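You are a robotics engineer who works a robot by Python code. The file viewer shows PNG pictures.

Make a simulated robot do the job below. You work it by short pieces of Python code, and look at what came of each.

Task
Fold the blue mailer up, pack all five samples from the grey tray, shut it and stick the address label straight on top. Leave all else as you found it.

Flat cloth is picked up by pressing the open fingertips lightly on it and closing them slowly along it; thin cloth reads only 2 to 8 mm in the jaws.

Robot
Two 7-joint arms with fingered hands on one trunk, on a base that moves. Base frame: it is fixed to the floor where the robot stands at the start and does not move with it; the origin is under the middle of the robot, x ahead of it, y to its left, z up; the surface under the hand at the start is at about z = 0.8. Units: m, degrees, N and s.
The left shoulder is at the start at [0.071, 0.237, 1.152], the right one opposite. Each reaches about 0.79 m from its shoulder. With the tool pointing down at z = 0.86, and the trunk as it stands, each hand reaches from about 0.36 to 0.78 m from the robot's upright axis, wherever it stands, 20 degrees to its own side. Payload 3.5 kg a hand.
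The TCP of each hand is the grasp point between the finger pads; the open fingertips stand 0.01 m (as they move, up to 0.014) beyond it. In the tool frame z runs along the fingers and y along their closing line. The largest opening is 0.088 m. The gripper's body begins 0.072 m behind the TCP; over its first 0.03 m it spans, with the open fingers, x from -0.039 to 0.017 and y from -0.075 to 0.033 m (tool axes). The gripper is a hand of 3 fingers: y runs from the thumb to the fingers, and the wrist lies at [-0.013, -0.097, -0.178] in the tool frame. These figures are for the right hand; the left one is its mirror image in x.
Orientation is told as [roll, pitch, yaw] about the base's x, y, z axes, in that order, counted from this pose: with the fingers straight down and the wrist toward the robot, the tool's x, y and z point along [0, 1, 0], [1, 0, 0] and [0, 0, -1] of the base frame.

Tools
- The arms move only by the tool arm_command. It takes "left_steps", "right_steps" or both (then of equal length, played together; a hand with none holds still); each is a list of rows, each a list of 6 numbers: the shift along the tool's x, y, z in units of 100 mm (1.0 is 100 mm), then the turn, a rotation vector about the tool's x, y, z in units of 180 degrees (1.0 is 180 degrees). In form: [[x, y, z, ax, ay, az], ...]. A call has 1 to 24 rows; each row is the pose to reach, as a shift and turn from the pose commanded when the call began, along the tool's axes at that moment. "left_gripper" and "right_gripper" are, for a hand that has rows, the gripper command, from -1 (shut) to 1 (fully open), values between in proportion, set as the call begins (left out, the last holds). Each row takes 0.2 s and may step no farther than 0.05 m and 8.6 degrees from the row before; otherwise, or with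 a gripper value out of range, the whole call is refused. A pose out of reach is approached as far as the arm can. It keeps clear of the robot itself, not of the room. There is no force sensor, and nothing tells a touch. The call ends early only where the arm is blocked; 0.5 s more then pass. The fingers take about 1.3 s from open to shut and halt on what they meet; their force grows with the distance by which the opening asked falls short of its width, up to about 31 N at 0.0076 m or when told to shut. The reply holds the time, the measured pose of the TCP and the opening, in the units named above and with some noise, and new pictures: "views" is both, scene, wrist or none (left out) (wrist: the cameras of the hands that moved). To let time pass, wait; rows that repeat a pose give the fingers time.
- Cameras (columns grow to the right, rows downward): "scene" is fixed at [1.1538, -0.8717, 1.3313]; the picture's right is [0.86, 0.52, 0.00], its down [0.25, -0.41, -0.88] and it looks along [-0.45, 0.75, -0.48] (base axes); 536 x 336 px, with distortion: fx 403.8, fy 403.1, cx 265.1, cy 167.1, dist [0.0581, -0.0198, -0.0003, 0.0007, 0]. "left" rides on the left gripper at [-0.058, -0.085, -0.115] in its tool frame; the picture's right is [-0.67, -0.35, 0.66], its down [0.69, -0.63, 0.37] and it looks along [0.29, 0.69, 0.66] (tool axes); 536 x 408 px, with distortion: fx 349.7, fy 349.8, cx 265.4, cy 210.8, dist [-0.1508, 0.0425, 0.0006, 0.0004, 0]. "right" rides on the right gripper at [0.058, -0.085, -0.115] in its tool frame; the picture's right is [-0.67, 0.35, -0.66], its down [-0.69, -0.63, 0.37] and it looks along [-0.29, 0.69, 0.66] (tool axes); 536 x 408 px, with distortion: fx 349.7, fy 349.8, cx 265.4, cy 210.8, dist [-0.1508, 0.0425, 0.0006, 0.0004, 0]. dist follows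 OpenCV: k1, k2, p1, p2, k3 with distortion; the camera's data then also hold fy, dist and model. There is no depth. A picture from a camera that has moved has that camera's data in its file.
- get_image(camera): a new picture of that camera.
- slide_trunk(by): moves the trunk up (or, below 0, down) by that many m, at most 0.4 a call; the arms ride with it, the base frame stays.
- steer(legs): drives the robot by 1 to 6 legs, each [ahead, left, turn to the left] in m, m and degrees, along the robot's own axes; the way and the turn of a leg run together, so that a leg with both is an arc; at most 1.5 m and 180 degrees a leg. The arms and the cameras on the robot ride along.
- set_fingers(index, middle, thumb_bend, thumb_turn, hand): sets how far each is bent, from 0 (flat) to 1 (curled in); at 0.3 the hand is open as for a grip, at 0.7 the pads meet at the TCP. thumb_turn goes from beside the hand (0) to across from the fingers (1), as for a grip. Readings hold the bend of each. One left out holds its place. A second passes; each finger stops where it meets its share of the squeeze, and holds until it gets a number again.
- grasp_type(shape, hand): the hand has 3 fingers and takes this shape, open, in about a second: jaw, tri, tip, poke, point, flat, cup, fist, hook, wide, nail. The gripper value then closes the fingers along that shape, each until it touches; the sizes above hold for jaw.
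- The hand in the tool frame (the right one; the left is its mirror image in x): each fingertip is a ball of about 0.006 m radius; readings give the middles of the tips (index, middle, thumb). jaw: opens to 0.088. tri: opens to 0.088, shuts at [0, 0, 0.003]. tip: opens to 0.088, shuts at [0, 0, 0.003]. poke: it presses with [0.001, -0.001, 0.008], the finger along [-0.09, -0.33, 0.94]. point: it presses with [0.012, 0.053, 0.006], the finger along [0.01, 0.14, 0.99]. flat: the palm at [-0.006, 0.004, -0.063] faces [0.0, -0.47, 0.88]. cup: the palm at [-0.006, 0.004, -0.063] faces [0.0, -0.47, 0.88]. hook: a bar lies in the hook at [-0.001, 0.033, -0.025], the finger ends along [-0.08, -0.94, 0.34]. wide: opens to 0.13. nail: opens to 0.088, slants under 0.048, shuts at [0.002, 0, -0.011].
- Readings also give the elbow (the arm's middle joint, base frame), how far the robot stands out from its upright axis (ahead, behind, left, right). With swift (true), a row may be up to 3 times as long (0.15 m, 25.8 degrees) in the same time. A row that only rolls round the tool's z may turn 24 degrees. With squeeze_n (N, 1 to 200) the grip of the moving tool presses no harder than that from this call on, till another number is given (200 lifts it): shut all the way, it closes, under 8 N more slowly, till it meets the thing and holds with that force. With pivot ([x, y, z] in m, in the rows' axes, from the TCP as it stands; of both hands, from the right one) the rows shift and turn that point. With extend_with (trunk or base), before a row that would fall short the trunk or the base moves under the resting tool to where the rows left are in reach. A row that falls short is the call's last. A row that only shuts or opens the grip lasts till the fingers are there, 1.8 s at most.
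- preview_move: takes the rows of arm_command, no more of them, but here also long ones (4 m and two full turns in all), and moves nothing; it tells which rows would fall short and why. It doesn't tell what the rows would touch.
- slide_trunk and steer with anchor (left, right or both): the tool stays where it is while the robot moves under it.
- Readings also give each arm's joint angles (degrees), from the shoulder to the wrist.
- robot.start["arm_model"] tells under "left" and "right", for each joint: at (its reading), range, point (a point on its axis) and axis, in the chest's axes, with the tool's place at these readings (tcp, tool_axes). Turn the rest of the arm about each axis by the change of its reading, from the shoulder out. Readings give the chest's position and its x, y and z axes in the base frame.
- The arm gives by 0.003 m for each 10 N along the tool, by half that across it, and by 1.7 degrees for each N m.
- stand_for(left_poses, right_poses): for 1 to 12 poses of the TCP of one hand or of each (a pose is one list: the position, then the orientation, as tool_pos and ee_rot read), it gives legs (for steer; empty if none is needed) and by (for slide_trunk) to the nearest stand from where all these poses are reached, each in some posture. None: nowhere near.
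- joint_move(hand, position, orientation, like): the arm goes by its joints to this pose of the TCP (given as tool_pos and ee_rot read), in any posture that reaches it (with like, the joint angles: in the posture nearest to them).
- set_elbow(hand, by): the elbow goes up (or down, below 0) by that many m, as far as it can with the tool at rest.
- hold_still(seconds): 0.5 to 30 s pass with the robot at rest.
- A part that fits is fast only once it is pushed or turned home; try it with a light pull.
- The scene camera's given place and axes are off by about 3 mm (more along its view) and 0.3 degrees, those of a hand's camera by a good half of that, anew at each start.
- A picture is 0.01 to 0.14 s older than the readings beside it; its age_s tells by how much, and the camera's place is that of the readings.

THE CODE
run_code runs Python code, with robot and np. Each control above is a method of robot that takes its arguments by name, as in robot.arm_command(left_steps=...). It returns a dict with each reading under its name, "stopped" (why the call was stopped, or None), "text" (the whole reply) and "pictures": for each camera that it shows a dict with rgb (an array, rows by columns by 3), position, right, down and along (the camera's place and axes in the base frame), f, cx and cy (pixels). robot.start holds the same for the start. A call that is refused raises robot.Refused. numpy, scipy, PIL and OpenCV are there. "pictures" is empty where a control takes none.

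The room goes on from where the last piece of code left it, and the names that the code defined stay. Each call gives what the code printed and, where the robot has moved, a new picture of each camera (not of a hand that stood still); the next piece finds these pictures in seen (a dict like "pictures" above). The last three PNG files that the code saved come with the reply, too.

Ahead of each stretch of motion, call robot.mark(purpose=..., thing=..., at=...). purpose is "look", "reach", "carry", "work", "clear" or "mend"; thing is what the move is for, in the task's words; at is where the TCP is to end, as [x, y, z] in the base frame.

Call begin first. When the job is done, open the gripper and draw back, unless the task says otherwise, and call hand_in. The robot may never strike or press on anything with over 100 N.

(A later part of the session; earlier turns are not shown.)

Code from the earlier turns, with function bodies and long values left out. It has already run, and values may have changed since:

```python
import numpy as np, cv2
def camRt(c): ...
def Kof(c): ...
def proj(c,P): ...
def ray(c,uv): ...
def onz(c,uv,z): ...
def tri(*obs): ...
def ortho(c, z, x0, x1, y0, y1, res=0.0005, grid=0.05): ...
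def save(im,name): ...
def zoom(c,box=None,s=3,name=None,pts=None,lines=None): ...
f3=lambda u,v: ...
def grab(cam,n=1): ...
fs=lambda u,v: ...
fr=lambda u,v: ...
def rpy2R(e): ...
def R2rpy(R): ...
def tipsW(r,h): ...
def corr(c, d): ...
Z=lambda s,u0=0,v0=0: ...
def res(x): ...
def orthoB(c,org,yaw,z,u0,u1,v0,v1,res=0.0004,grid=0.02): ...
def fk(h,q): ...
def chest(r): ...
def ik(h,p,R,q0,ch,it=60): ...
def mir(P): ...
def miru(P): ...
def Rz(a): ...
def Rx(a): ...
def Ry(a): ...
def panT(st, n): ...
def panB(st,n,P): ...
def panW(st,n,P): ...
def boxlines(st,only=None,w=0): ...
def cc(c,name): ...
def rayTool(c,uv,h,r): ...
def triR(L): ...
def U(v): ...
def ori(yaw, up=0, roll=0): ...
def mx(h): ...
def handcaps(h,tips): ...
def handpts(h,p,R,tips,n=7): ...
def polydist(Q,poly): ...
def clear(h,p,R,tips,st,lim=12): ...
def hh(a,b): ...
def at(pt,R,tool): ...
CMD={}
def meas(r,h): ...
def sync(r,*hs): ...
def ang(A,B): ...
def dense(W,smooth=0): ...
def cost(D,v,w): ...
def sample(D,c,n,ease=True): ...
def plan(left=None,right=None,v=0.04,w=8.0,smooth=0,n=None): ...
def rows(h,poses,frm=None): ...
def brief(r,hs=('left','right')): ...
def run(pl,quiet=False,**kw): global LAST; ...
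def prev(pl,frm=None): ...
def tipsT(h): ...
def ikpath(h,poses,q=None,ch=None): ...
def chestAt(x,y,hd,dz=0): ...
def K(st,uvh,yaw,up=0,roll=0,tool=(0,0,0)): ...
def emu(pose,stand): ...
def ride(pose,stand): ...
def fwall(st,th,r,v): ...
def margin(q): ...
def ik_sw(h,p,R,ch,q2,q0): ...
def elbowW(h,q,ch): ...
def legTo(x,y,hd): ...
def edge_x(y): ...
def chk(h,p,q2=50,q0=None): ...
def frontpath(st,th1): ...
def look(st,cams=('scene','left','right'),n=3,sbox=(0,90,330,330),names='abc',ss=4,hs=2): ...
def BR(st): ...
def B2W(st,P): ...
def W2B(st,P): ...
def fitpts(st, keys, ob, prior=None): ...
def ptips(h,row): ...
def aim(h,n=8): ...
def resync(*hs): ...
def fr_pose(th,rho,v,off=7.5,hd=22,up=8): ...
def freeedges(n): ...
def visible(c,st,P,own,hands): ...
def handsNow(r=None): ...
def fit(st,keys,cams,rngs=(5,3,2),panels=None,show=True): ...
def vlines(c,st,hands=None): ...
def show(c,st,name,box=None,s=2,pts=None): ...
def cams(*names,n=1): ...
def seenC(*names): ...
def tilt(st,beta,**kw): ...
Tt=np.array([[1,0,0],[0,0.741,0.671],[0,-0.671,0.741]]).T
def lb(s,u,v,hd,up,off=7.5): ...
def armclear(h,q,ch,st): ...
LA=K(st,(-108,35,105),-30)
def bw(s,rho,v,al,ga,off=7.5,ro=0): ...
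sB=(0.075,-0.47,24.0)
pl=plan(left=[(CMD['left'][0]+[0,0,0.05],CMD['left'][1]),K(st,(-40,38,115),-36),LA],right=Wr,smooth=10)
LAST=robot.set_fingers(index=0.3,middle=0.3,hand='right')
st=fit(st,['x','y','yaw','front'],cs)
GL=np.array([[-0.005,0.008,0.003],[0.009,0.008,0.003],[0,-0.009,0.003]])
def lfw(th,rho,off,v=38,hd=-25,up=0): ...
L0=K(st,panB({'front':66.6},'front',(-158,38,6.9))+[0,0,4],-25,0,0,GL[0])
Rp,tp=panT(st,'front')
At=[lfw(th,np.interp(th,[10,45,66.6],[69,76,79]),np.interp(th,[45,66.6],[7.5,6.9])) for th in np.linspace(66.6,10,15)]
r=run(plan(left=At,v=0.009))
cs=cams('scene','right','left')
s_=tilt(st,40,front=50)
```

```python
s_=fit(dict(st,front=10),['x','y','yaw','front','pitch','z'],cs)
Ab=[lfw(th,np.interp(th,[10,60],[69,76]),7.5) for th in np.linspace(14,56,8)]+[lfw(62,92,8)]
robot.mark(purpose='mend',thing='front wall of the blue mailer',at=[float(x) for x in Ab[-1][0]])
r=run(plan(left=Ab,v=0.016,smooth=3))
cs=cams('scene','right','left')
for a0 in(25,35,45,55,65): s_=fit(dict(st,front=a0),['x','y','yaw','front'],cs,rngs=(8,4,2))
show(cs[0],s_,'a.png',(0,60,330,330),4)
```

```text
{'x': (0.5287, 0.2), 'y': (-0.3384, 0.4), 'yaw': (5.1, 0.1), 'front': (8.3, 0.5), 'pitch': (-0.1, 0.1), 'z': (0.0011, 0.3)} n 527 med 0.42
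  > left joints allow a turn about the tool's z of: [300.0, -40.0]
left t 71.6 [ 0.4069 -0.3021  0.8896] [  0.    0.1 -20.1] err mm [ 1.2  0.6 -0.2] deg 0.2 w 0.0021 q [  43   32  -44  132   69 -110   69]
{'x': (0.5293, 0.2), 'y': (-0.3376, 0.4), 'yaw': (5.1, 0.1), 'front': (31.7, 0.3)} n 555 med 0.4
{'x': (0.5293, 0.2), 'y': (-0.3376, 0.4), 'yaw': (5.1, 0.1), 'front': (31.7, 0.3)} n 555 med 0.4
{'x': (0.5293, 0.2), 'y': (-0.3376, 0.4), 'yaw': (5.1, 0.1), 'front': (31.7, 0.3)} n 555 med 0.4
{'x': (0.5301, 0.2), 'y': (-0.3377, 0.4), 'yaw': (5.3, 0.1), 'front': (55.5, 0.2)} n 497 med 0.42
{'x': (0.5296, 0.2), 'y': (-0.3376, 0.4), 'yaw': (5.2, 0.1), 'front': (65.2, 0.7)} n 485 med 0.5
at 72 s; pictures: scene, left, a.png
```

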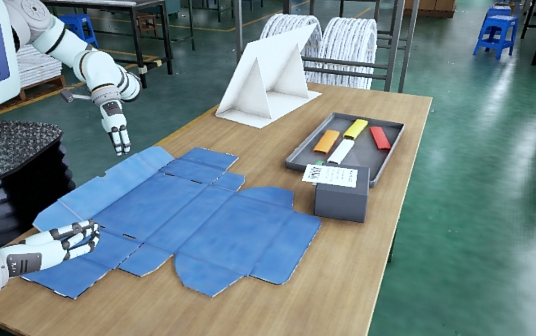

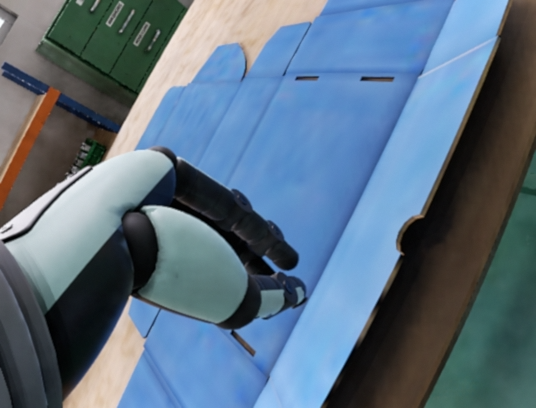

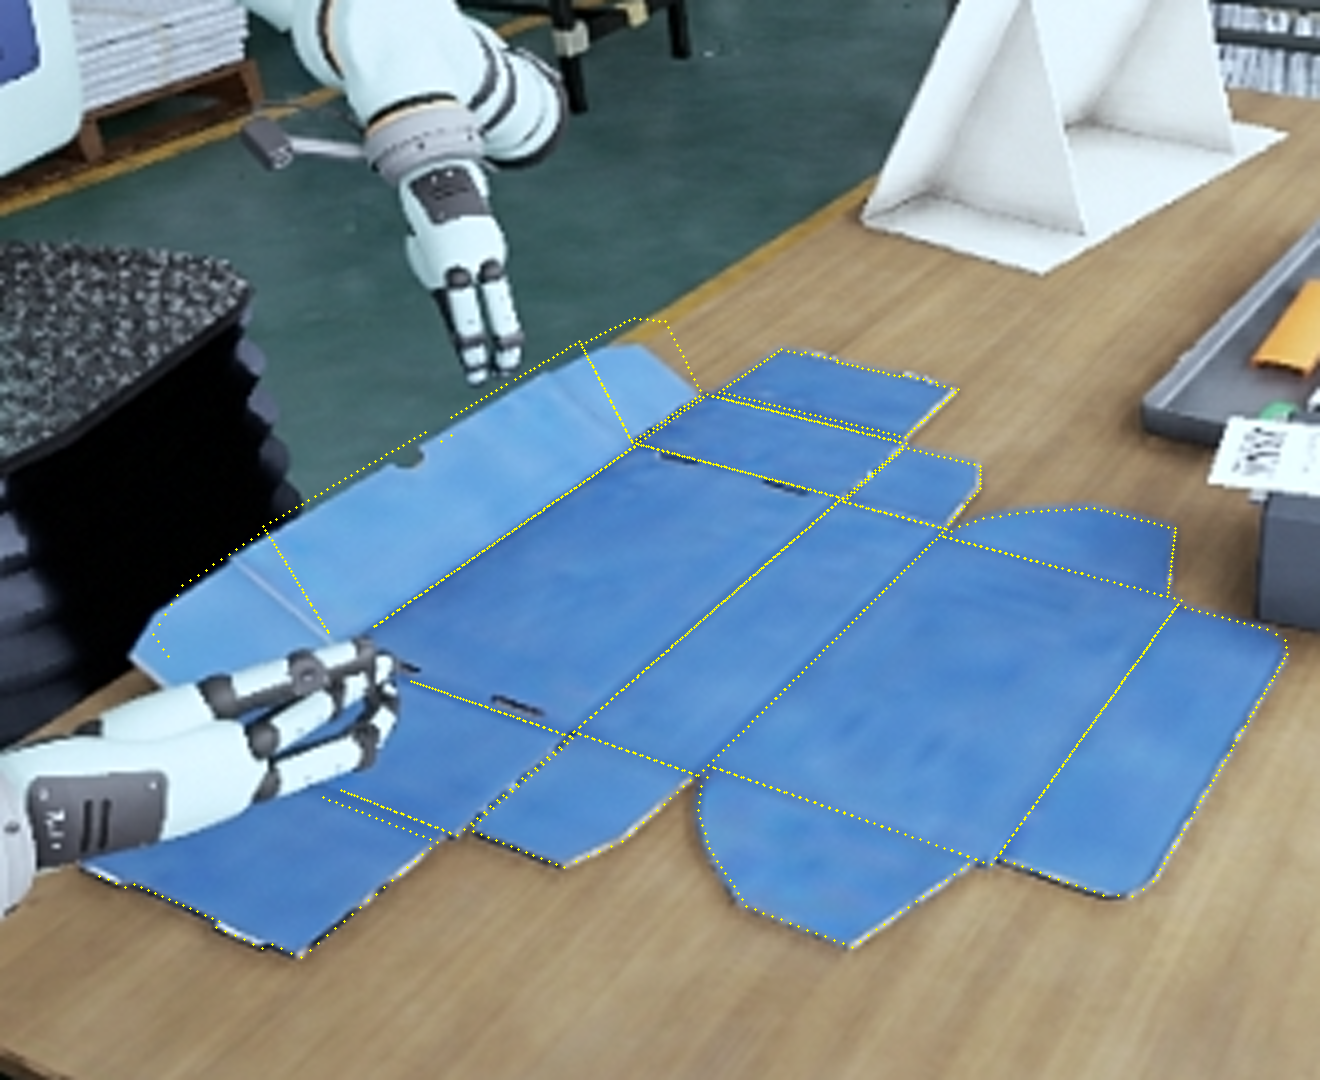

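```python
st=fit(dict(st,front=32),['x','y','yaw','front'],cs)
def book(st,beta,**kw):
    s=dict(st,pitch=beta,back=beta,**kw); d=B2W(st,(79,0,0))-B2W(s,(79,0,0))
    s['x']+=d[0]; s['y']+=d[1]; s['z']=s.get('z',0)+d[2]; return s
CURL=tipsT('right').copy(); CT=CURL[:2].mean(0)
FLATL=np.array([[0.0093,0.078,-0.0165],[-0.009,0.087,-0.013],[0.034,0.047,-0.0386]])*[-1,1,1]
def edge_on(s,uvh,al,ga,Th=90,tool=None):
    return at(B2W(s,uvh),Rz(s['yaw'])@Ry(-Th)@Rz(ga)@Rx(al)@Tt.T,CURL[1] if tool is None else tool)
ch=chest(LAST)
for al,ga,v in[(8,25,-108),(12,20,-110),(5,22,-110)]:
    RP=edge_on(st,(108,v,7.5),al,ga); print(al,ga,v)
    q,e=ikpath('right',plan(right=[RP])['right'])[-1]; print(np.round(q),e,elbowW('right',q,ch))
    for be in(0,60,80,90,100): s=book(st,be,front=48); print('  ',be,clear('right',*RP,CURL,s),armclear('right',q,ch,s))
def lbook(be,rho,thf,v=-40,hd=-48,up=0,off=7.5):
    s=book(st,be,front=thf); return at(panW(s,'front',(-79-rho,v,-off)),ori(st['yaw']+hd,up),FLATL[1]),s
BK=[lbook(be,np.interp(be,[0,90],[58,48]),np.interp(be,[0,35,90],[34,44,47])) for be in np.arange(0,91,7.5)]
Lin=[K(st,(-150,10,85),-40,0,0,FLATL[1]),K(st,(-168,-12,45),-48,0,0,FLATL[1]),K(st,(-158,-22,18),-48,0,0,FLATL[1]),lbook(0,60,32,-38,off=13)[0]]
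for p in Lin: print(clear('left',*p,FLATL,st))
for p,s in BK[::2]: print(s['back'],W2B(st,p[0]+p[1]@FLATL[1]).round(),clear('left',*p,FLATL,s),hh(('left',*p,FLATL),('right',*RP,CURL)))
print(prev(plan(left=Lin+[p for p,s in BK],right=[RP])))
for q,e in ikpath('left',Lin+[p for p,s in BK[::3]]): print(np.round(q),round(e,3),elbowW('left',q,ch))
```

```text
{'x': (0.5293, 0.2), 'y': (-0.3376, 0.4), 'yaw': (5.1, 0.1), 'front': (31.7, 0.3)} n 556 med 0.4
8 25 -108
[  42.   33.   -7.   49.  138. -115.   39.] 6.698952639094391e-05 [ 0.46   -0.712   0.9517]
   0 {'back': (-0.0, 'm3'), 'eBR': (4.2, 'm2'), 'table': (3.0, 'm3')} {}
   60 {'back': (-0.0, 'm3'), 'eBR': (4.2, 'm2'), 'table': (3.0, 'm3')} {'inR': 8}
   80 {'back': (-0.0, 'm3'), 'eBR': (4.2, 'm2'), 'table': (3.0, 'm3')} {'inR': -1}
   90 {'back': (-0.0, 'm3'), 'eBR': (4.2, 'm2'), 'table': (3.0, 'm3')} {'inR': -4}
   100 {'back': (-0.0, 'm3'), 'eBR': (4.2, 'm2'), 'inR': (2.1, 'cam'), 'table': (3.0, 'm3')} {'inR': -9}
12 20 -110
[  49.   29.   -2.   32.  141. -127.   35.] 5.7360255661876834e-05 [ 0.478  -0.6803  0.9694]
   0 {'back': (-0.2, 'm2'), 'eBR': (2.6, 'm2'), 'table': (2.8, 'm2')} {}
   60 {'back': (-0.2, 'm2'), 'eBR': (2.6, 'm2'), 'table': (2.8, 'm2')} {'inR': -3}
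   80 {'back': (-0.2, 'm2'), 'eBR': (2.6, 'm2'), 'table': (2.8, 'm2')} {'inR': -9}
   90 {'back': (-0.2, 'm2'), 'eBR': (2.6, 'm2'), 'table': (2.8, 'm2')} {'inR': -10}
   100 {'back': (-0.2, 'm2'), 'eBR': (2.6, 'm2'), 'table': (2.8, 'm2')} {'inR': -12}
5 22 -110
[  39.   32.   -5.   52.  138. -111.   36.] 5.425489382893924e-05 [ 0.4484 -0.7209  0.941 ]
   0 {'back': (-0.0, 'm3'), 'eBR': (3.0, 'm2'), 'table': (3.0, 'm3')} {}
   60 {'back': (-0.0, 'm3'), 'eBR': (3.0, 'm2'), 'table': (3.0, 'm3')} {'inR': 13}
   80 {'back': (-0.0, 'm3'), 'eBR': (3.0, 'm2'), 'table': (3.0, 'm3')} {'inR': 5}
   90 {'back': (-0.0, 'm3'), 'eBR': (3.0, 'm2'), 'table': (3.0, 'm3')} {'inR': 1}
   100 {'back': (-0.0, 'm3'), 'eBR': (3.0, 'm2'), 'inR': (-6.3, 'cam'), 'table': (3.0, 'm3')} {'inR': -1}
{}
{}
{'front': (10.8, 'm2')}
{'front': (-7.0, 'm2')}
0.0 [-131.  -40.   26.] {'front': (-6.6, 'm2')} (238, 'm3', 'm3')
15.0 [-113.  -40.   82.] {'front': (-7.0, 'm2')} (229, 'm3', 'i3')
30.0 [-81. -40. 129.] {'front': (-1.9, 'm2')} (218, 'm3', 'i3')
45.0 [-41. -40. 165.] {'front': (-0.0, 'm3')} (207, 'm3', 'i3')
60.0 [  6. -40. 188.] {'front': (-0.0, 'm3')} (191, 'm3', 't2')
75.0 [ 57. -40. 199.] {'front': (-0.0, 'm3')} (170, 'm3', 't2')
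90.0 [109. -40. 196.] {'front': (-0.0, 'm3')} (151, 'm3', 't2')
left hand would fall short: row 3 (row 3: joint 4 at its end (1 is at the shoulder); short by 0.026 m and 4.0 degrees; another posture of the arm reaches the last pose; with extend_with the robot looks for a place from which the rows are in reach)
left fingertips at the last pose, as now bent (base frame): [[0.574, -0.324, 0.981], [0.583, -0.314, 0.98], [0.566, -0.31, 0.981]]
right fingertips at the last pose, as now bent (base frame): [[0.647, -0.436, 0.822], [0.646, -0.439, 0.809], [0.679, -0.447, 0.859]]
[   7.    9.  -24.  142.   77. -136.   37.] 0.036 [ 0.0365 -0.1938  0.8423]
[  -2.    4.  -24.  142.   70. -128.   15.] 0.004 [-0.0002 -0.2364  0.8411]
[  -5.    0.  -25.  137.   61. -120.    4.] 0.0 [-0.0078 -0.2607  0.843 ]
[  -0.   -1.  -27.  134.   60. -120.    7.] 0.0 [ 0.017  -0.2597  0.841 ]
[   1.   -1.  -27.  133.   60. -121.    9.] 0.0 [ 0.0261 -0.2572  0.8406]
[  22.    1.  -25.  135.   84. -143.   41.] 0.0 [ 0.1226 -0.209   0.8543]
[  42.    6.  -22.  125.   96. -142.   52.] 0.0 [ 0.2096 -0.162   0.9042]
[  53.    2.  -16.  109.   93. -139.   44.] 0.0 [ 0.2597 -0.1753  0.9435]
[  61.   -7.   -5.   87.   77. -131.   23.] 0.0 [ 0.2923 -0.2178  0.9757]
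at 72 s; pictures: scene
```

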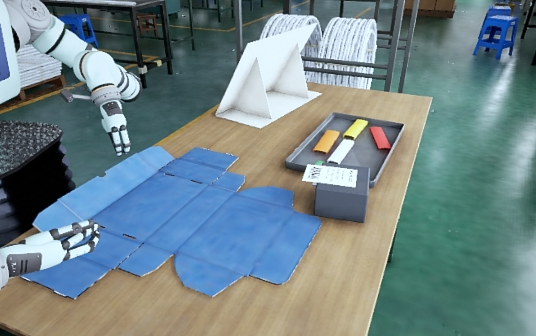

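```python
robot.mark(purpose='reach',thing='front wall of the blue mailer',at=[0.36,-0.33,0.80])
LAST=robot.set_fingers(index=0.0,middle=0.0,thumb_bend=0.3,thumb_turn=0.0,hand='left'); print(LAST['left_fingertips'],LAST['left_bend'])
resync()
RP=edge_on(st,(108,-110,7.5),5,22)
def mkbook(b1):
    return [lbook(be,np.interp(be,[0,90],[60,48]),np.interp(be,[0,35,90],[34,44,47]),hd=np.interp(be,[0,90],[-60,-50]),up=np.interp(be,[0,90],[15,5])) for be in np.linspace(0,b1,13)]
BK=mkbook(92)
Lin=[K(st,(-118,-10,85),-48,8,0,FLATL[1]),K(st,(-162,-22,55),-60,15,0,FLATL[1]),K(st,(-160,-28,22),-60,15,0,FLATL[1]),lbook(0,62,32,-38,-60,15,off=17)[0]]
print(W2B(st,CMD['left'][0]+CMD['left'][1]@FLATL[1]))
for p in dense([CMD['left']]+Lin,5)[::12]: print(clear('left',*p,FLATL,st))
for p,s in BK[::2]: print(round(s['back']),clear('left',*p,FLATL,s),hh(('left',*p,FLATL),('right',*RP,CURL)))
print(prev(plan(left=Lin+[p for p,s in BK],right=[RP])))
for q,e in ikpath('left',Lin+[p for p,s in BK[::3]]): print(np.round(q),round(e,3),elbowW('left',q,ch))
```

```text
[[-0.0072, 0.0565, -0.0012], [0.0095, 0.0695, -0.0012], [-0.0468, -0.0496, -0.0094]] [0.24, 0.17, 0.3, 0.65]
left aim shift mm [-0.  -0.3 -1. ] 0.08
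right aim shift mm [-0.5 -0.6  0.3] 0.46
[-37.4242  16.8512 100.0591]
{}
{}
{}
{}
{}
{}
{}
{'front': (9.8, 'm3')}
{'front': (5.3, 'm2')}
0 {'front': (-7.0, 'm2')} (240, 'm3', 'm3')
15 {'front': (-5.1, 'm2')} (230, 'm3', 'i3')
31 {'front': (-0.5, 'm2')} (218, 'm3', 'i3')
46 {'front': (0.0, 'm3')} (207, 'm3', 'i3')
61 {'front': (-0.0, 'm3')} (189, 'm3', 't2')
77 {'front': (0.0, 'm3')} (167, 'm3', 't2')
92 {'front': (0.0, 'm3')} (148, 'm3', 't2')
every row is in reach
left fingertips at the last pose, as now bent (base frame): [[0.616, -0.358, 0.982], [0.637, -0.355, 0.983], [0.513, -0.311, 0.981]]
right fingertips at the last pose, as now bent (base frame): [[0.648, -0.435, 0.823], [0.648, -0.438, 0.809], [0.68, -0.446, 0.86]]
[ 26.  40. -40. 139.  68. -84.  29.] 0.0 [ 0.0714 -0.0318  0.9187]
[ 16.  45. -40. 135.  72. -63.  -2.] 0.0 [ 0.0156 -0.0271  0.9209]
[ 14.  42. -43. 130.  69. -60.  -8.] 0.0 [ 0.0093 -0.041   0.9093]
[ 17.  39. -44. 126.  69. -61.  -7.] 0.0 [ 0.0301 -0.049   0.9018]
[ 19.  39. -44. 126.  70. -62.  -5.] 0.0 [ 0.0404 -0.0481  0.9025]
[ 33.  38. -40. 132.  76. -77.  17.] 0.0 [ 0.1104 -0.0308  0.9291]
[ 50.  36. -39. 125.  86. -85.  28.] 0.0 [ 0.1879 -0.0282  0.975 ]
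[ 62.  31. -39. 109.  91. -87.  27.] 0.0 [ 0.2441 -0.0458  1.0152]
[ 70.  24. -39.  88.  92. -86.  18.] 0.0 [ 0.2854 -0.0819  1.0393]
at 73 s; pictures: scene, left
```

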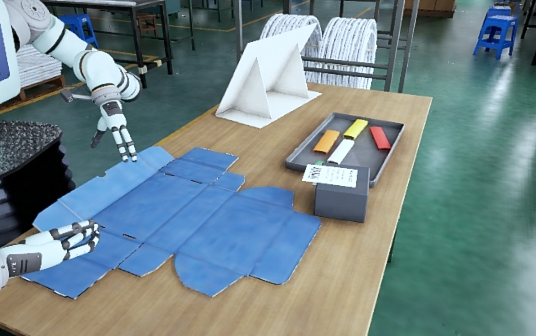

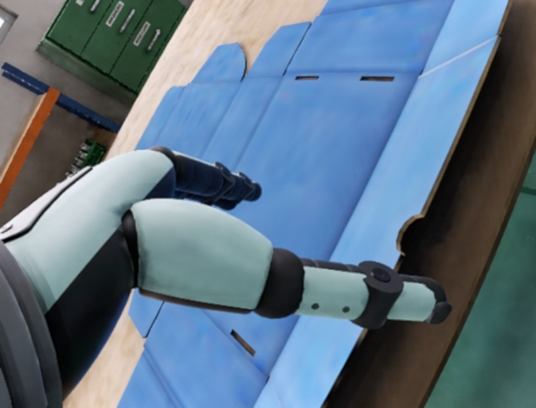

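```python
RP1=edge_on(st,(108,-110,12),5,22)
robot.mark(purpose='reach',thing='front and back wall of the blue mailer',at=[float(x) for x in RP[0]])
r=run(plan(left=Lin,right=[edge_on(st,(106,-125,45),3,22),RP1],v=0.025,w=6,smooth=5)); print(r['left_fingertips'],r['right_fingertips'],r['right_elbow'])
print(W2B(st,tipsW(r,'right')),W2B(st,tipsW(r,'left')))
dz=W2B(st,tipsW(r,'right'))[1,2]-7.5
r=run(plan(right=[(CMD['right'][0]-[0,0,(dz+3.2)/1000],CMD['right'][1])],v=0.005)); print(W2B(st,tipsW(r,'right')),r['right_fingertips'],r['left_fingertips'])
for be in(70,80,92): print(armclear('right',r['right_joint angles'],chest(r),book(st,be,front=47)))
```

```text
> left joints allow a turn about the tool's z of: [310.0, -70.0]
  > right joints allow a turn about the tool's z of: [100.0, -30.0]
left t 75.4 [ 0.3392 -0.326   0.7853] [ -0.1 -15.  -54.9] err mm [0.3 1.1 0.1] deg 0.1 w 0.1258 q [ 19  41 -46 126  68 -58  -6]
right t 75.4 [ 0.6221 -0.4747  0.8366] [75.9 17.1 55.9] err mm [-0.4  2.5 -1.1] deg 0.5 w 0.0356 q [  38   35   -9   55  140 -108   36]
[[-0.0108, 0.0805, -0.0212], [0.009, 0.0879, -0.0157], [-0.0906, -0.0235, -0.0685]] [[0.0051, 0.0502, 0.0012], [-0.0082, 0.0513, 0.0044], [0.0343, 0.0468, -0.0385]] [0.4483, -0.7266, 0.9481]
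[[ 109.6497 -104.964    24.4874]
 [ 107.8788 -107.3532   11.0898]
 [ 138.9874 -118.6535   61.7995]] [[-161.4513  -39.5398   24.8307]
 [-140.0232  -37.0669   21.4   ]
 [-286.8785   18.1832   43.7363]]
  > right joints allow a turn about the tool's z of: [100.0, -30.0]
right t 76.3 [ 0.6233 -0.4768  0.8303] [75.8 16.8 55.8] err mm [ 0.8  0.4 -0.6] deg 0.7 w 0.0356 q [  39   34   -8   53  140 -108   34]
[[ 110.7552 -107.1677   18.442 ]
 [ 108.6895 -110.98      5.72  ]
 [ 139.9039 -121.0054   55.8473]] [[0.0051, 0.0502, 0.0012], [-0.0081, 0.0498, 0.0037], [0.0343, 0.0468, -0.0385]] [[-0.0102, 0.0801, -0.0208], [0.009, 0.0879, -0.0157], [-0.0906, -0.0235, -0.0685]]
{'inR': 10}
{'inR': 6}
{'inR': 1}
at 76 s; pictures: scene, right, left
```

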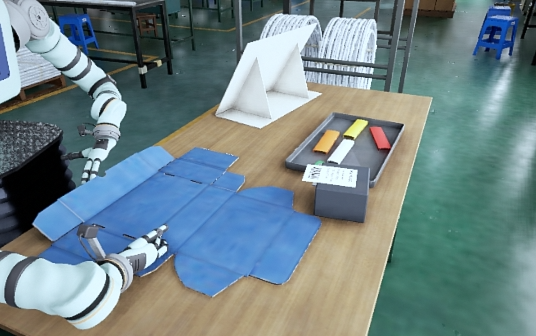

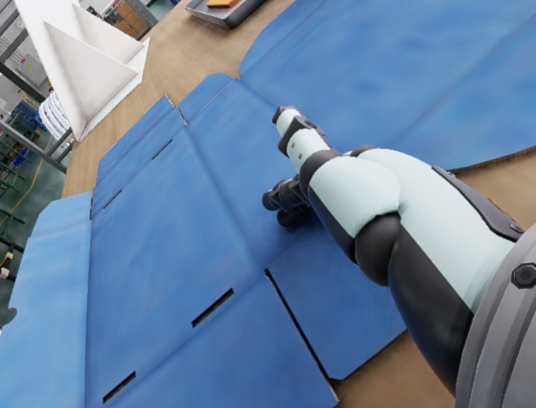

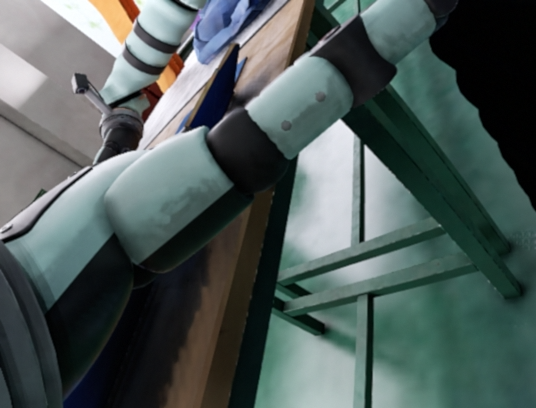

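```python
robot.mark(purpose='work',thing='crease the back wall of the blue mailer',at=[float(x) for x in BK[-1][0][0]])
pl=plan(left=[p for p,s in BK[:7]],v=0.018,smooth=3); n=len(pl['left']); p0,R_=CMD['right']
pl['right']=[(p0-[0,0,0.0028],R_)]*n
r=run(pl); print(W2B(st,tipsW(r,'right')),r['right_fingertips'],r['left_fingertips'])
cs=cams('scene','right'); 
s_=fit(BK[6][1],['x','y','z','yaw','pitch','roll','front','back'],cs,rngs=(8,5,3,2)); show(cs[0],s_,'a.png',(0,30,330,330),4); show(cs[1],s_,'b.png')
Rp,tp=panT(s_,'front'); print((W2B(s_,tipsW(LAST,'left'))-tp)@Rp)
```

```text
> left joints allow a turn about the tool's z of: [260.0, -70.0]
  > right joints allow a turn about the tool's z of: [100.0, -30.0]
left t 79.2 [ 0.4348 -0.3233  0.941 ] [  0.   -9.9 -49.8] err mm [ 0.3 -0.4 -0.6] deg 0.0 w 0.1252 q [ 52  38 -41 125  86 -81  28]
right t 79.2 [ 0.6233 -0.4758  0.8305] [75.9 16.3 55.8] err mm [0.8 1.4 2.4] deg 1.1 w 0.0356 q [  39   34   -8   52  140 -109   33]
[[ 110.9051 -106.1094   19.0775]
 [ 108.9765 -110.8657    6.9433]
 [ 139.8886 -120.2539   56.4965]] [[0.0051, 0.0502, 0.0012], [-0.0079, 0.0489, 0.0029], [0.0343, 0.0468, -0.0385]] [[-0.0102, 0.0801, -0.0208], [0.009, 0.0879, -0.0157], [-0.0906, -0.0235, -0.0685]]
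{'x': (0.5534, 0.4), 'y': (-0.3352, 1.2), 'z': (0.0573, 0.9), 'yaw': (5.2, 0.2), 'pitch': (45.9, 0.4), 'roll': (0.3, 0.3), 'front': (45.1, 1.9), 'back': (46.1, 0.5)} n 263 med 0.31
[[-138.112   -44.8583  -28.0676]
 [-134.7763  -40.7827   -7.3854]
 [-164.8439   -1.1043 -157.8498]]
at 79 s; pictures: scene, left, a.png, b.png
```

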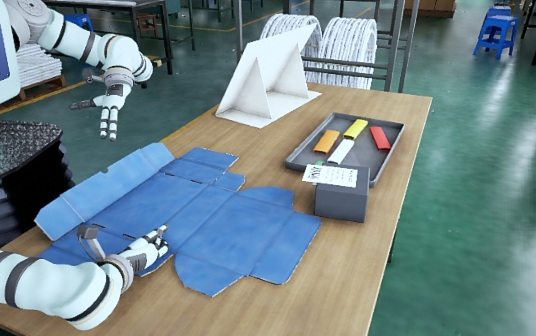

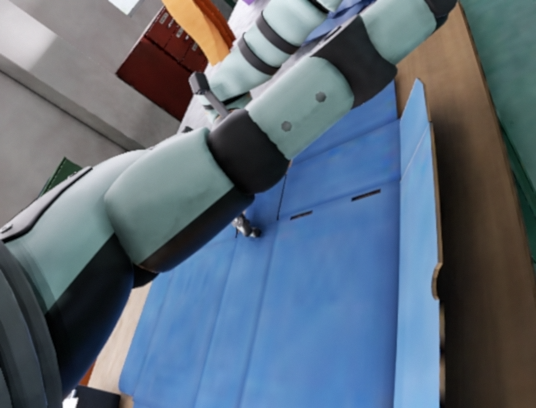

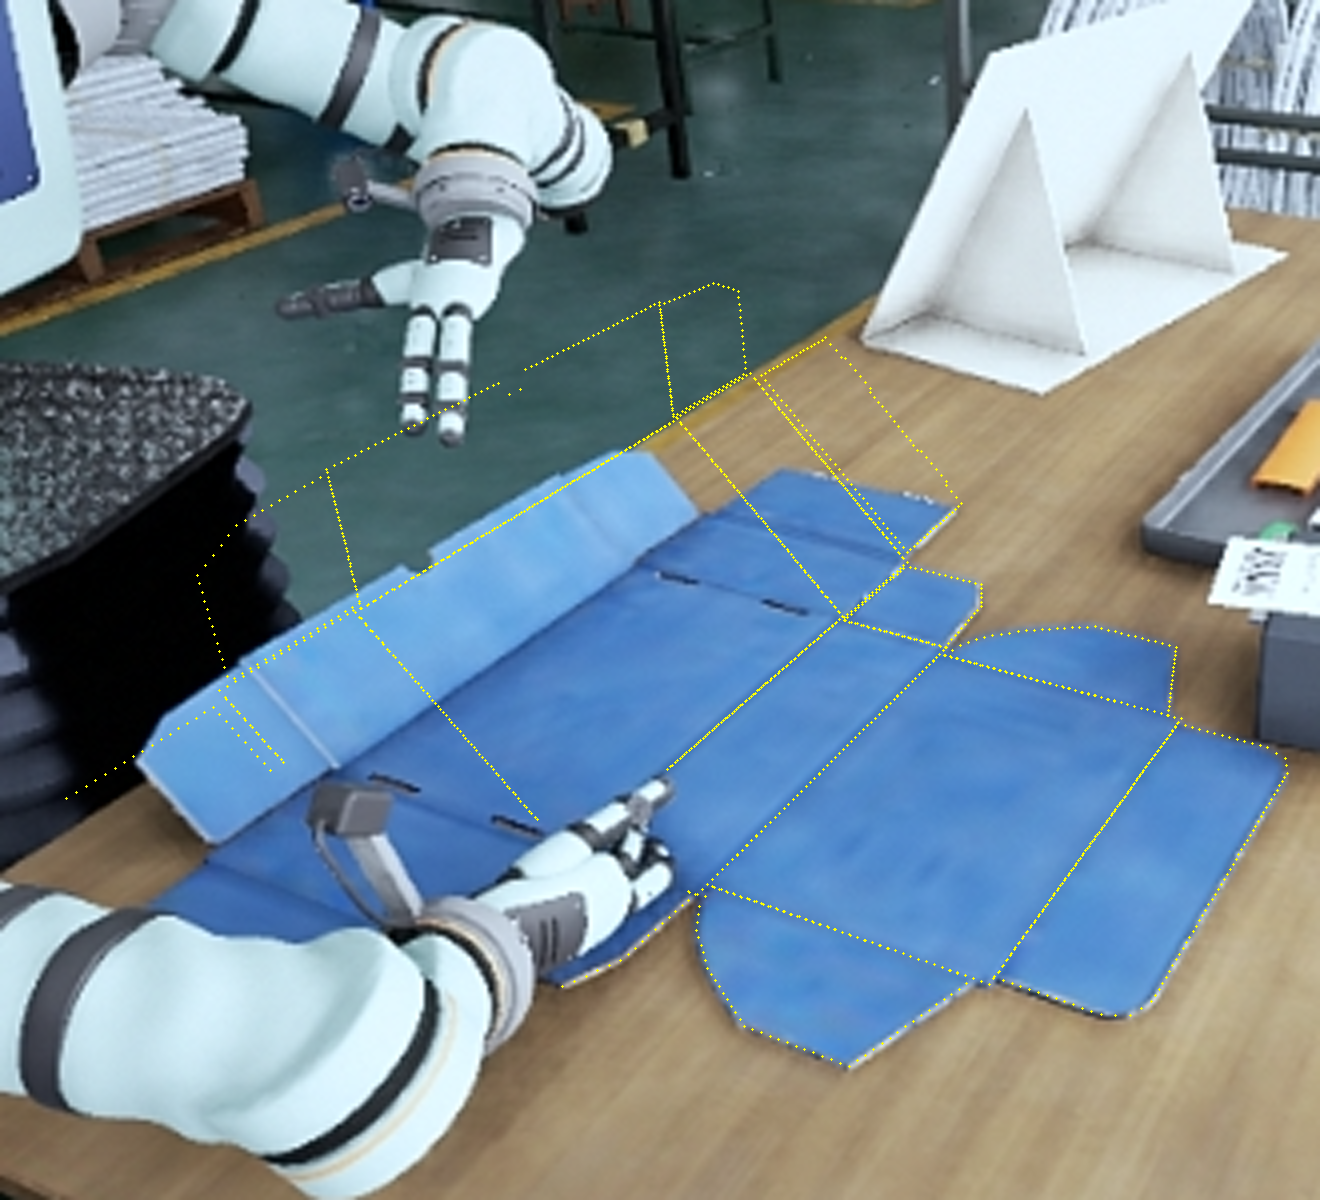

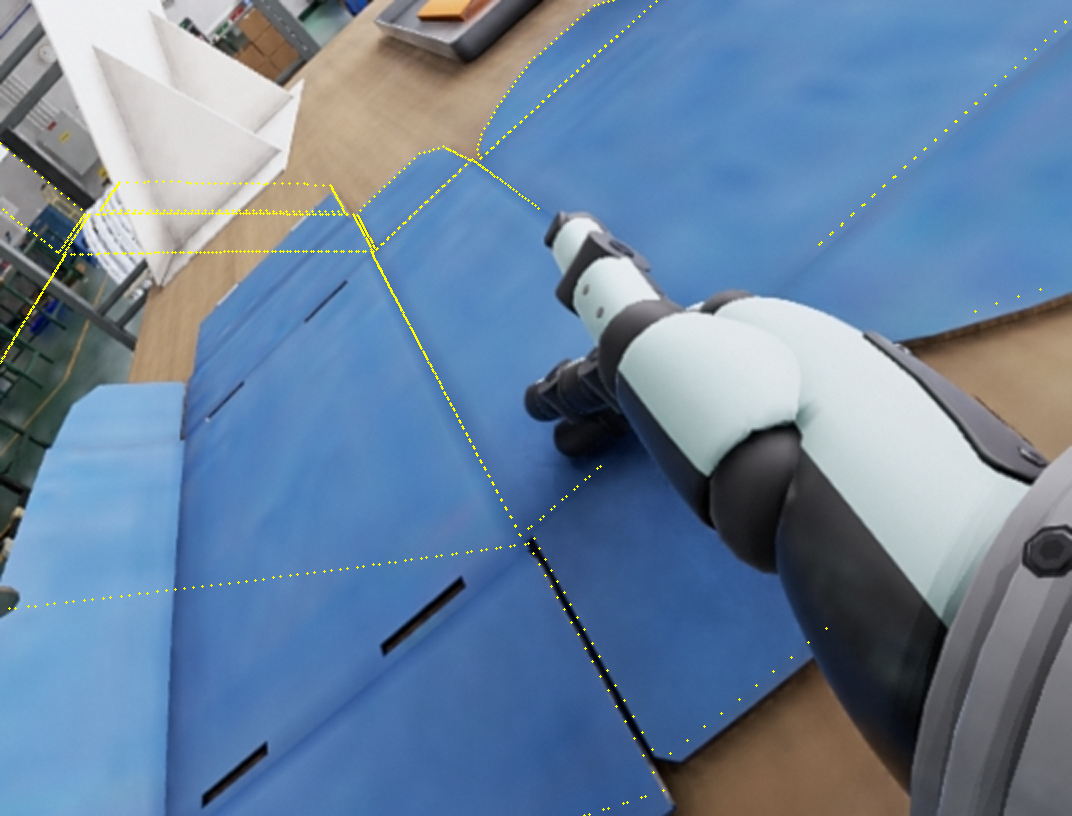

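```python
cs=cams('scene','right','left'); st=fit(dict(st,front=43),['x','y','yaw','front','back','pitch'],cs,rngs=(6,4,2)); st.update(pitch=0,back=0)
resync('left')
def jawtips(h,w):
    return np.array([[0.005,0.006+w/2,0.003],[-0.009,0.006+w/2,0.003],[0,-0.007-w/2,0.003]])*mx(h)
VP=-62
Lg=[K(st,(-112,VP+8,95),-8,-3),K(st,(-120,VP,52),-3,-3),K(st,(-108,VP,38),0,-3)]
Lg2=[K(st,(-90,VP,35),0,0),K(st,(-79,VP,35),0,0)]
for p in dense([CMD['left']]+Lg,4)[::10]: print(clear('left',*p,jawtips('left',0.05),st))
def pbook(be):
    s=book(st,be,front=np.interp(be,[0,30,60,92],[90,65,45,35])); return at(panW(s,'front',(-79-35,VP,0)),ori(st['yaw'],np.interp(be,[0,92],[0,-12])),(0,0,0)),s
PB=[pbook(b) for b in np.arange(0,92.1,4)]
for p,s in PB[::4]: print(s['back'],W2B(st,p[0]).round(),clear('left',*p,jawtips('left',0.003),s),hh(('left',*p,jawtips('left',0.003)),('right',*CMD['right'],CURL)))
print(prev(plan(left=Lg+Lg2+[p for p,s in PB])))
for q,e in ikpath('left',Lg+Lg2+[p for p,s in PB[::6]]+[PB[-1][0]]): print(np.round(q),round(e,3),elbowW('left',q,ch))
```

```text
{'x': (0.5292, 0.2), 'y': (-0.3372, 0.5), 'yaw': (5.0, 0.1), 'front': (45.3, 0.5), 'back': (1.1, 0.3), 'pitch': (0.7, 0.2)} n 437 med 0.3
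left aim shift mm [ 1.1 -0.4  0. ] 0.35
{}
{}
{}
{}
{}
{}
{}
{}
{}
{}
{}
{}
{'front': (7.8, 't2')}
0.0 [-79. -62.  35.] {'front': (-0.0, 'i3')} (158, 'm1', 'i3')
16.0 [-71. -62.  79.] {'front': (0.0, 'm3')} (167, 'm1', 'i3')
32.0 [-52. -62. 119.] {'front': (0.1, 'i3')} (170, 'i2', 'i3')
48.0 [-20. -62. 152.] {'front': (-0.1, 't2')} (169, 'i2', 't2')
64.0 [ 20. -62. 175.] {'front': (-0.4, 't2')} (156, 'i2', 't2')
80.0 [ 68. -62. 186.] {'front': (-1.2, 't2')} (142, 'i3', 't2')
every row is in reach
left fingertips at the last pose, as now bent (base frame): [[0.723, -0.392, 0.99], [0.729, -0.372, 0.983], [0.639, -0.481, 1.058]]
[  62.   16.  -63.  121.   74. -128.  114.] 0.0 [ 0.2725 -0.1217  0.982 ]
[  58.   14.  -68.  118.   65. -126.  117.] 0.0 [ 0.258  -0.1335  0.9575]
[  57.   13.  -69.  114.   62. -124.  117.] 0.0 [ 0.256  -0.1385  0.9529]
[  57.   13.  -69.  112.   56. -119.  114.] 0.0 [ 0.257  -0.1381  0.9542]
[  58.   13.  -69.  110.   56. -117.  112.] 0.0 [ 0.2611 -0.1388  0.9584]
[  58.   13.  -69.  110.   56. -117.  112.] 0.0 [ 0.2611 -0.1388  0.9584]
[  65.   11.  -60.  109.   72. -128.  114.] 0.0 [ 0.2881 -0.1468  0.9895]
[  74.   10.  -53.   99.   82. -128.  110.] 0.0 [ 0.3167 -0.1574  1.0357]
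[  81.    4.  -45.   78.   80. -122.   94.] 0.0 [ 0.3354 -0.1904  1.0676]
[  90.   -3.  -39.   50.   73. -108.   74.] 0.0 [ 0.3478 -0.236   1.1071]
at 79 s; pictures: scene
```

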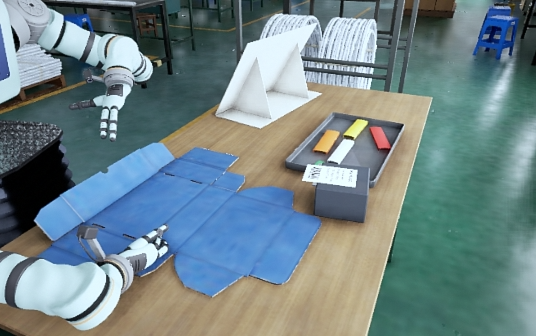

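```python
robot.mark(purpose='mend',thing='front wall of the blue mailer',at=[float(x) for x in Lg2[-1][0]])
r=run(plan(left=[Lg[0],K(st,(-116,VP+3,75),-5,-3)],v=0.014,w=5,smooth=5),left_gripper=0.15); print(r['left_fingertips'],r['left_bend'],r['left_elbow']); print(W2B(st,tipsW(r,'left')))
```

```text
> left joints allow a turn about the tool's z of: [180.0, -20.0]
left t 82.3 [ 0.4188 -0.4062  0.8762] [0.3 3.5 0.2] err mm [ 0.  -0.  -0.6] deg 0.6 w 0.0506 q [  59   14  -65  120   71 -131  117]
[[-0.0051, 0.0303, 0.0045], [0.0092, 0.0313, 0.0031], [0.0001, -0.0315, 0.0013]] [0.47, 0.47, 0.47, 0.99] [0.2613, -0.1322, 0.9651]
[[ -86.5531  -66.6175   68.032 ]
 [ -84.2682  -52.4669   69.4431]
 [-147.3881  -56.2879   75.026 ]]
at 82 s; pictures: scene, left
```

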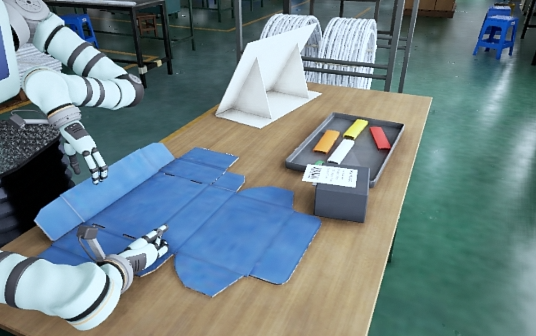

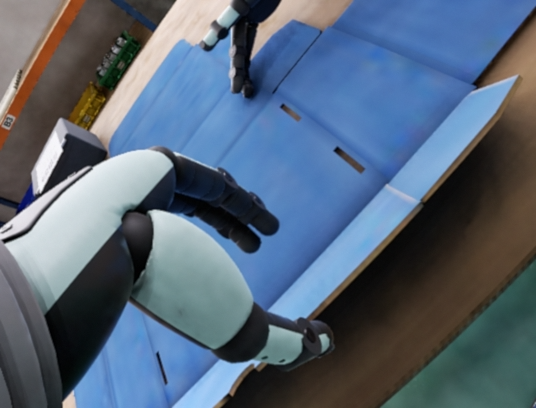

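```python
r=run(plan(left=[K(st,(-118,VP,45),0,-2),K(st,(-110,VP,36),0,-1),K(st,(-98,VP,35),0,0)],v=0.012,smooth=3))
r=run(plan(left=[K(st,(-79,VP,35),0,0)],n=5),left_gripper=-1.0,squeeze_n=25); print(r['left_fingertips'],r['left_bend']); brief(r,['right'])
cs=cams('scene','right','left'); s_=fit(dict(st,front=88),['x','y','z','yaw','front','back','pitch'],cs,rngs=(6,4,2)); show(cs[0],s_,'a.png',(0,60,330,330),4)
```

```text
> left joints allow a turn about the tool's z of: [320.0, -30.0]
left t 84.0 [ 0.4353 -0.4086  0.8366] [0.3 0.3 5. ] err mm [-1.7 -1.  -0.2] deg 0.4 w 0.0515 q [  57   13  -70  114   58 -122  116]
  > left joints allow a turn about the tool's z of: [310.0, -30.0]
left t 85.5 [ 0.4558 -0.4059  0.8375] [0.3 0.3 5. ] err mm [-0.1  0.   0.7] deg 0.4 w 0.0279 q [  59   13  -69  111   57 -118  113]
[[-0.005, 0.0104, 0.0047], [0.009, 0.0122, 0.0024], [-0.0006, -0.0333, 0.0019]] [0.66, 0.64, 0.51, 0.99]
  > left joints allow a turn about the tool's z of: [310.0, -30.0]
right t 85.5 [ 0.6231 -0.476   0.8304] [76.  16.4 55.8] err mm [0.6 1.2 2.3] deg 1.0 w 0.0356 q [  39   34   -8   52  140 -109   33]
{'x': (0.5296, 0.2), 'y': (-0.3369, 0.6), 'z': (0.0009, 0.2), 'yaw': (5.0, 0.1), 'front': (66.2, 0.7), 'back': (-0.1, 0.2), 'pitch': (-0.1, 0.2)} n 403 med 0.3
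at 86 s; pictures: scene, left, a.png
```

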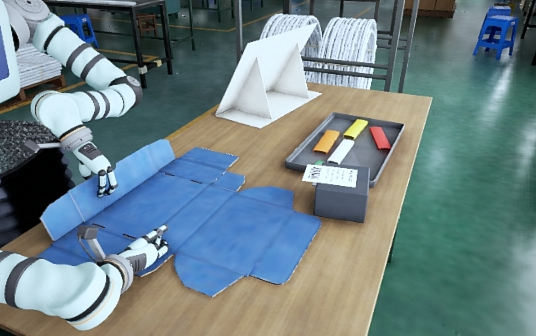

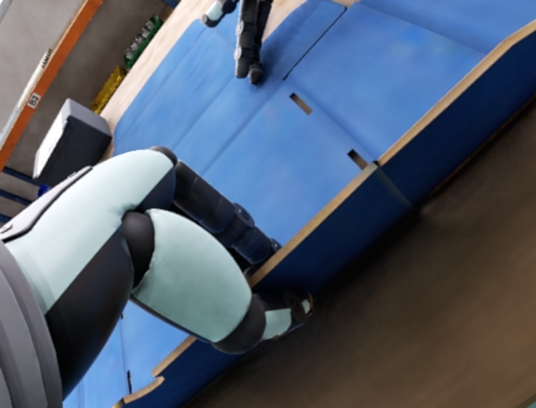

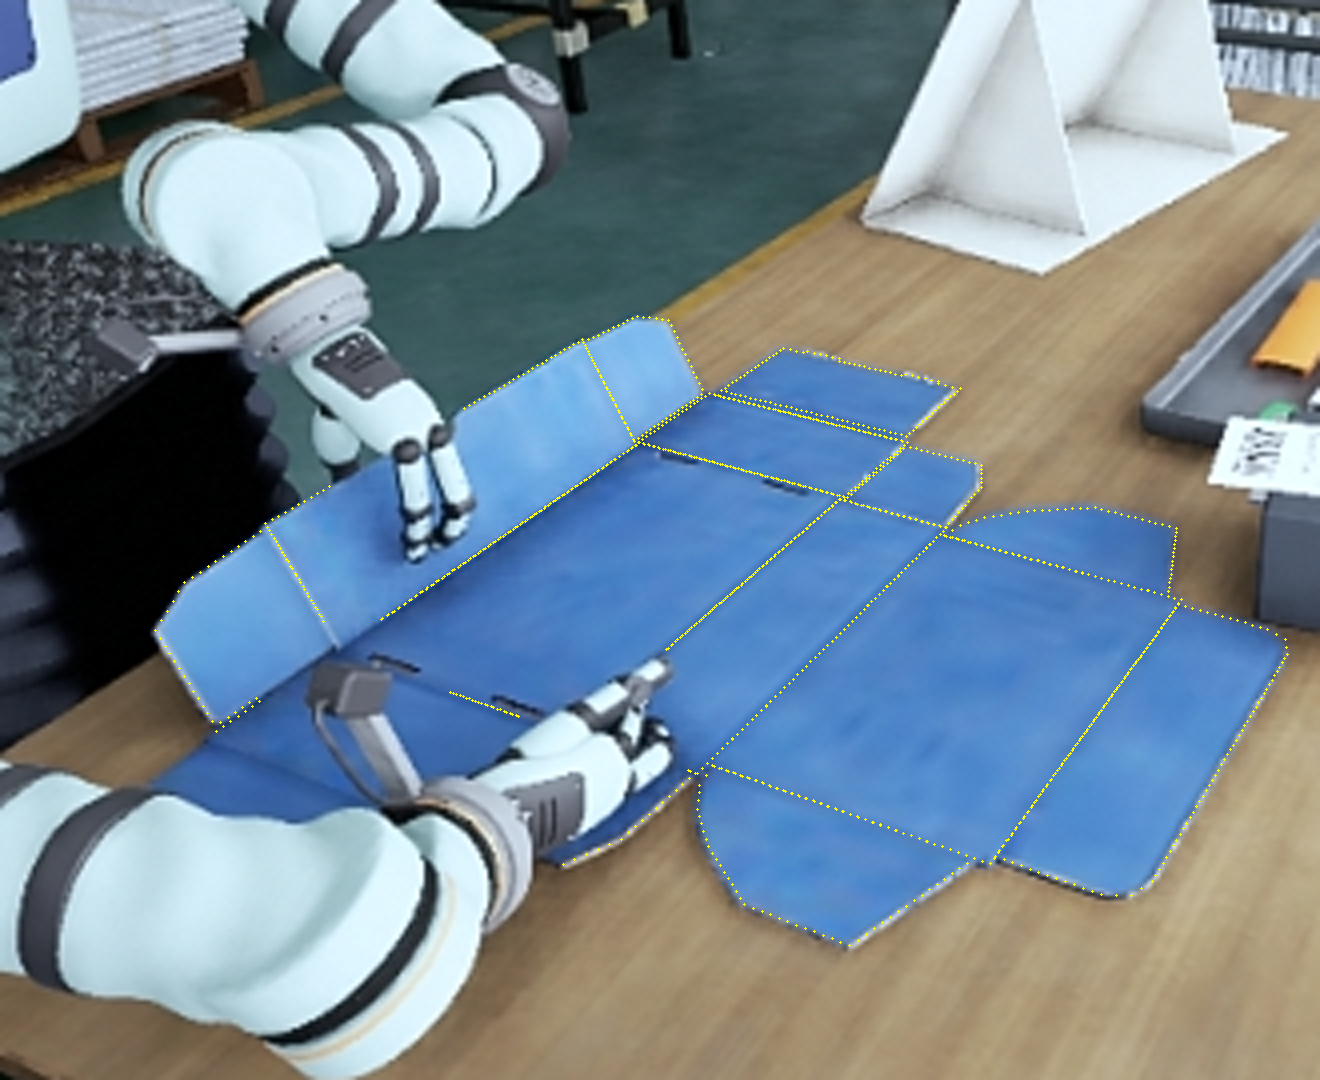

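```python
LAST=r=robot.hold_still(seconds=1.0); brief(r); print(r['left_fingertips'],r['left_bend'])
cs=cams('scene','right','left'); s_=fit(dict(st,front=75),['x','y','z','yaw','front','back','pitch'],cs,rngs=(8,4,2)); show(cs[0],s_,'a.png',(0,60,330,330),4); show(cs[2],s_,'b.png')
Rp,tp=panT(s_,'front'); print((W2B(s_,tipsW(LAST,'left'))-tp)@Rp)
```

```text
left t 87.4 [ 0.4559 -0.4061  0.8366] [ 0.3 -0.1  5.1] err mm [-0.  -0.2 -0.2] deg 0.3 w 0.0014 q [  59   13  -69  111   56 -118  113]
right t 87.4 [ 0.6233 -0.4759  0.8303] [76.1 16.2 55.9] err mm [0.8 1.3 2.2] deg 1.2 w 0.0356 q [  39   34   -8   52  140 -109   33]
[[-0.0037, -0.0059, 0.0], [0.0087, -0.005, 0.0003], [-0.001, -0.0156, 0.0006]] [0.73, 0.74, 0.6, 1.0]
{'x': (0.53, 0.2), 'y': (-0.338, 0.5), 'z': (0.0012, 0.2), 'yaw': (4.9, 0.1), 'front': (72.6, 0.4), 'back': (-0.1, 0.2), 'pitch': (-0.3, 0.2)} n 432 med 0.28
[[-113.3362  -65.1781    4.0818]
 [-112.8502  -52.7743    4.8363]
 [-115.7134  -62.5015   -5.3482]]
at 87 s; pictures: scene, left, a.png, b.png
```

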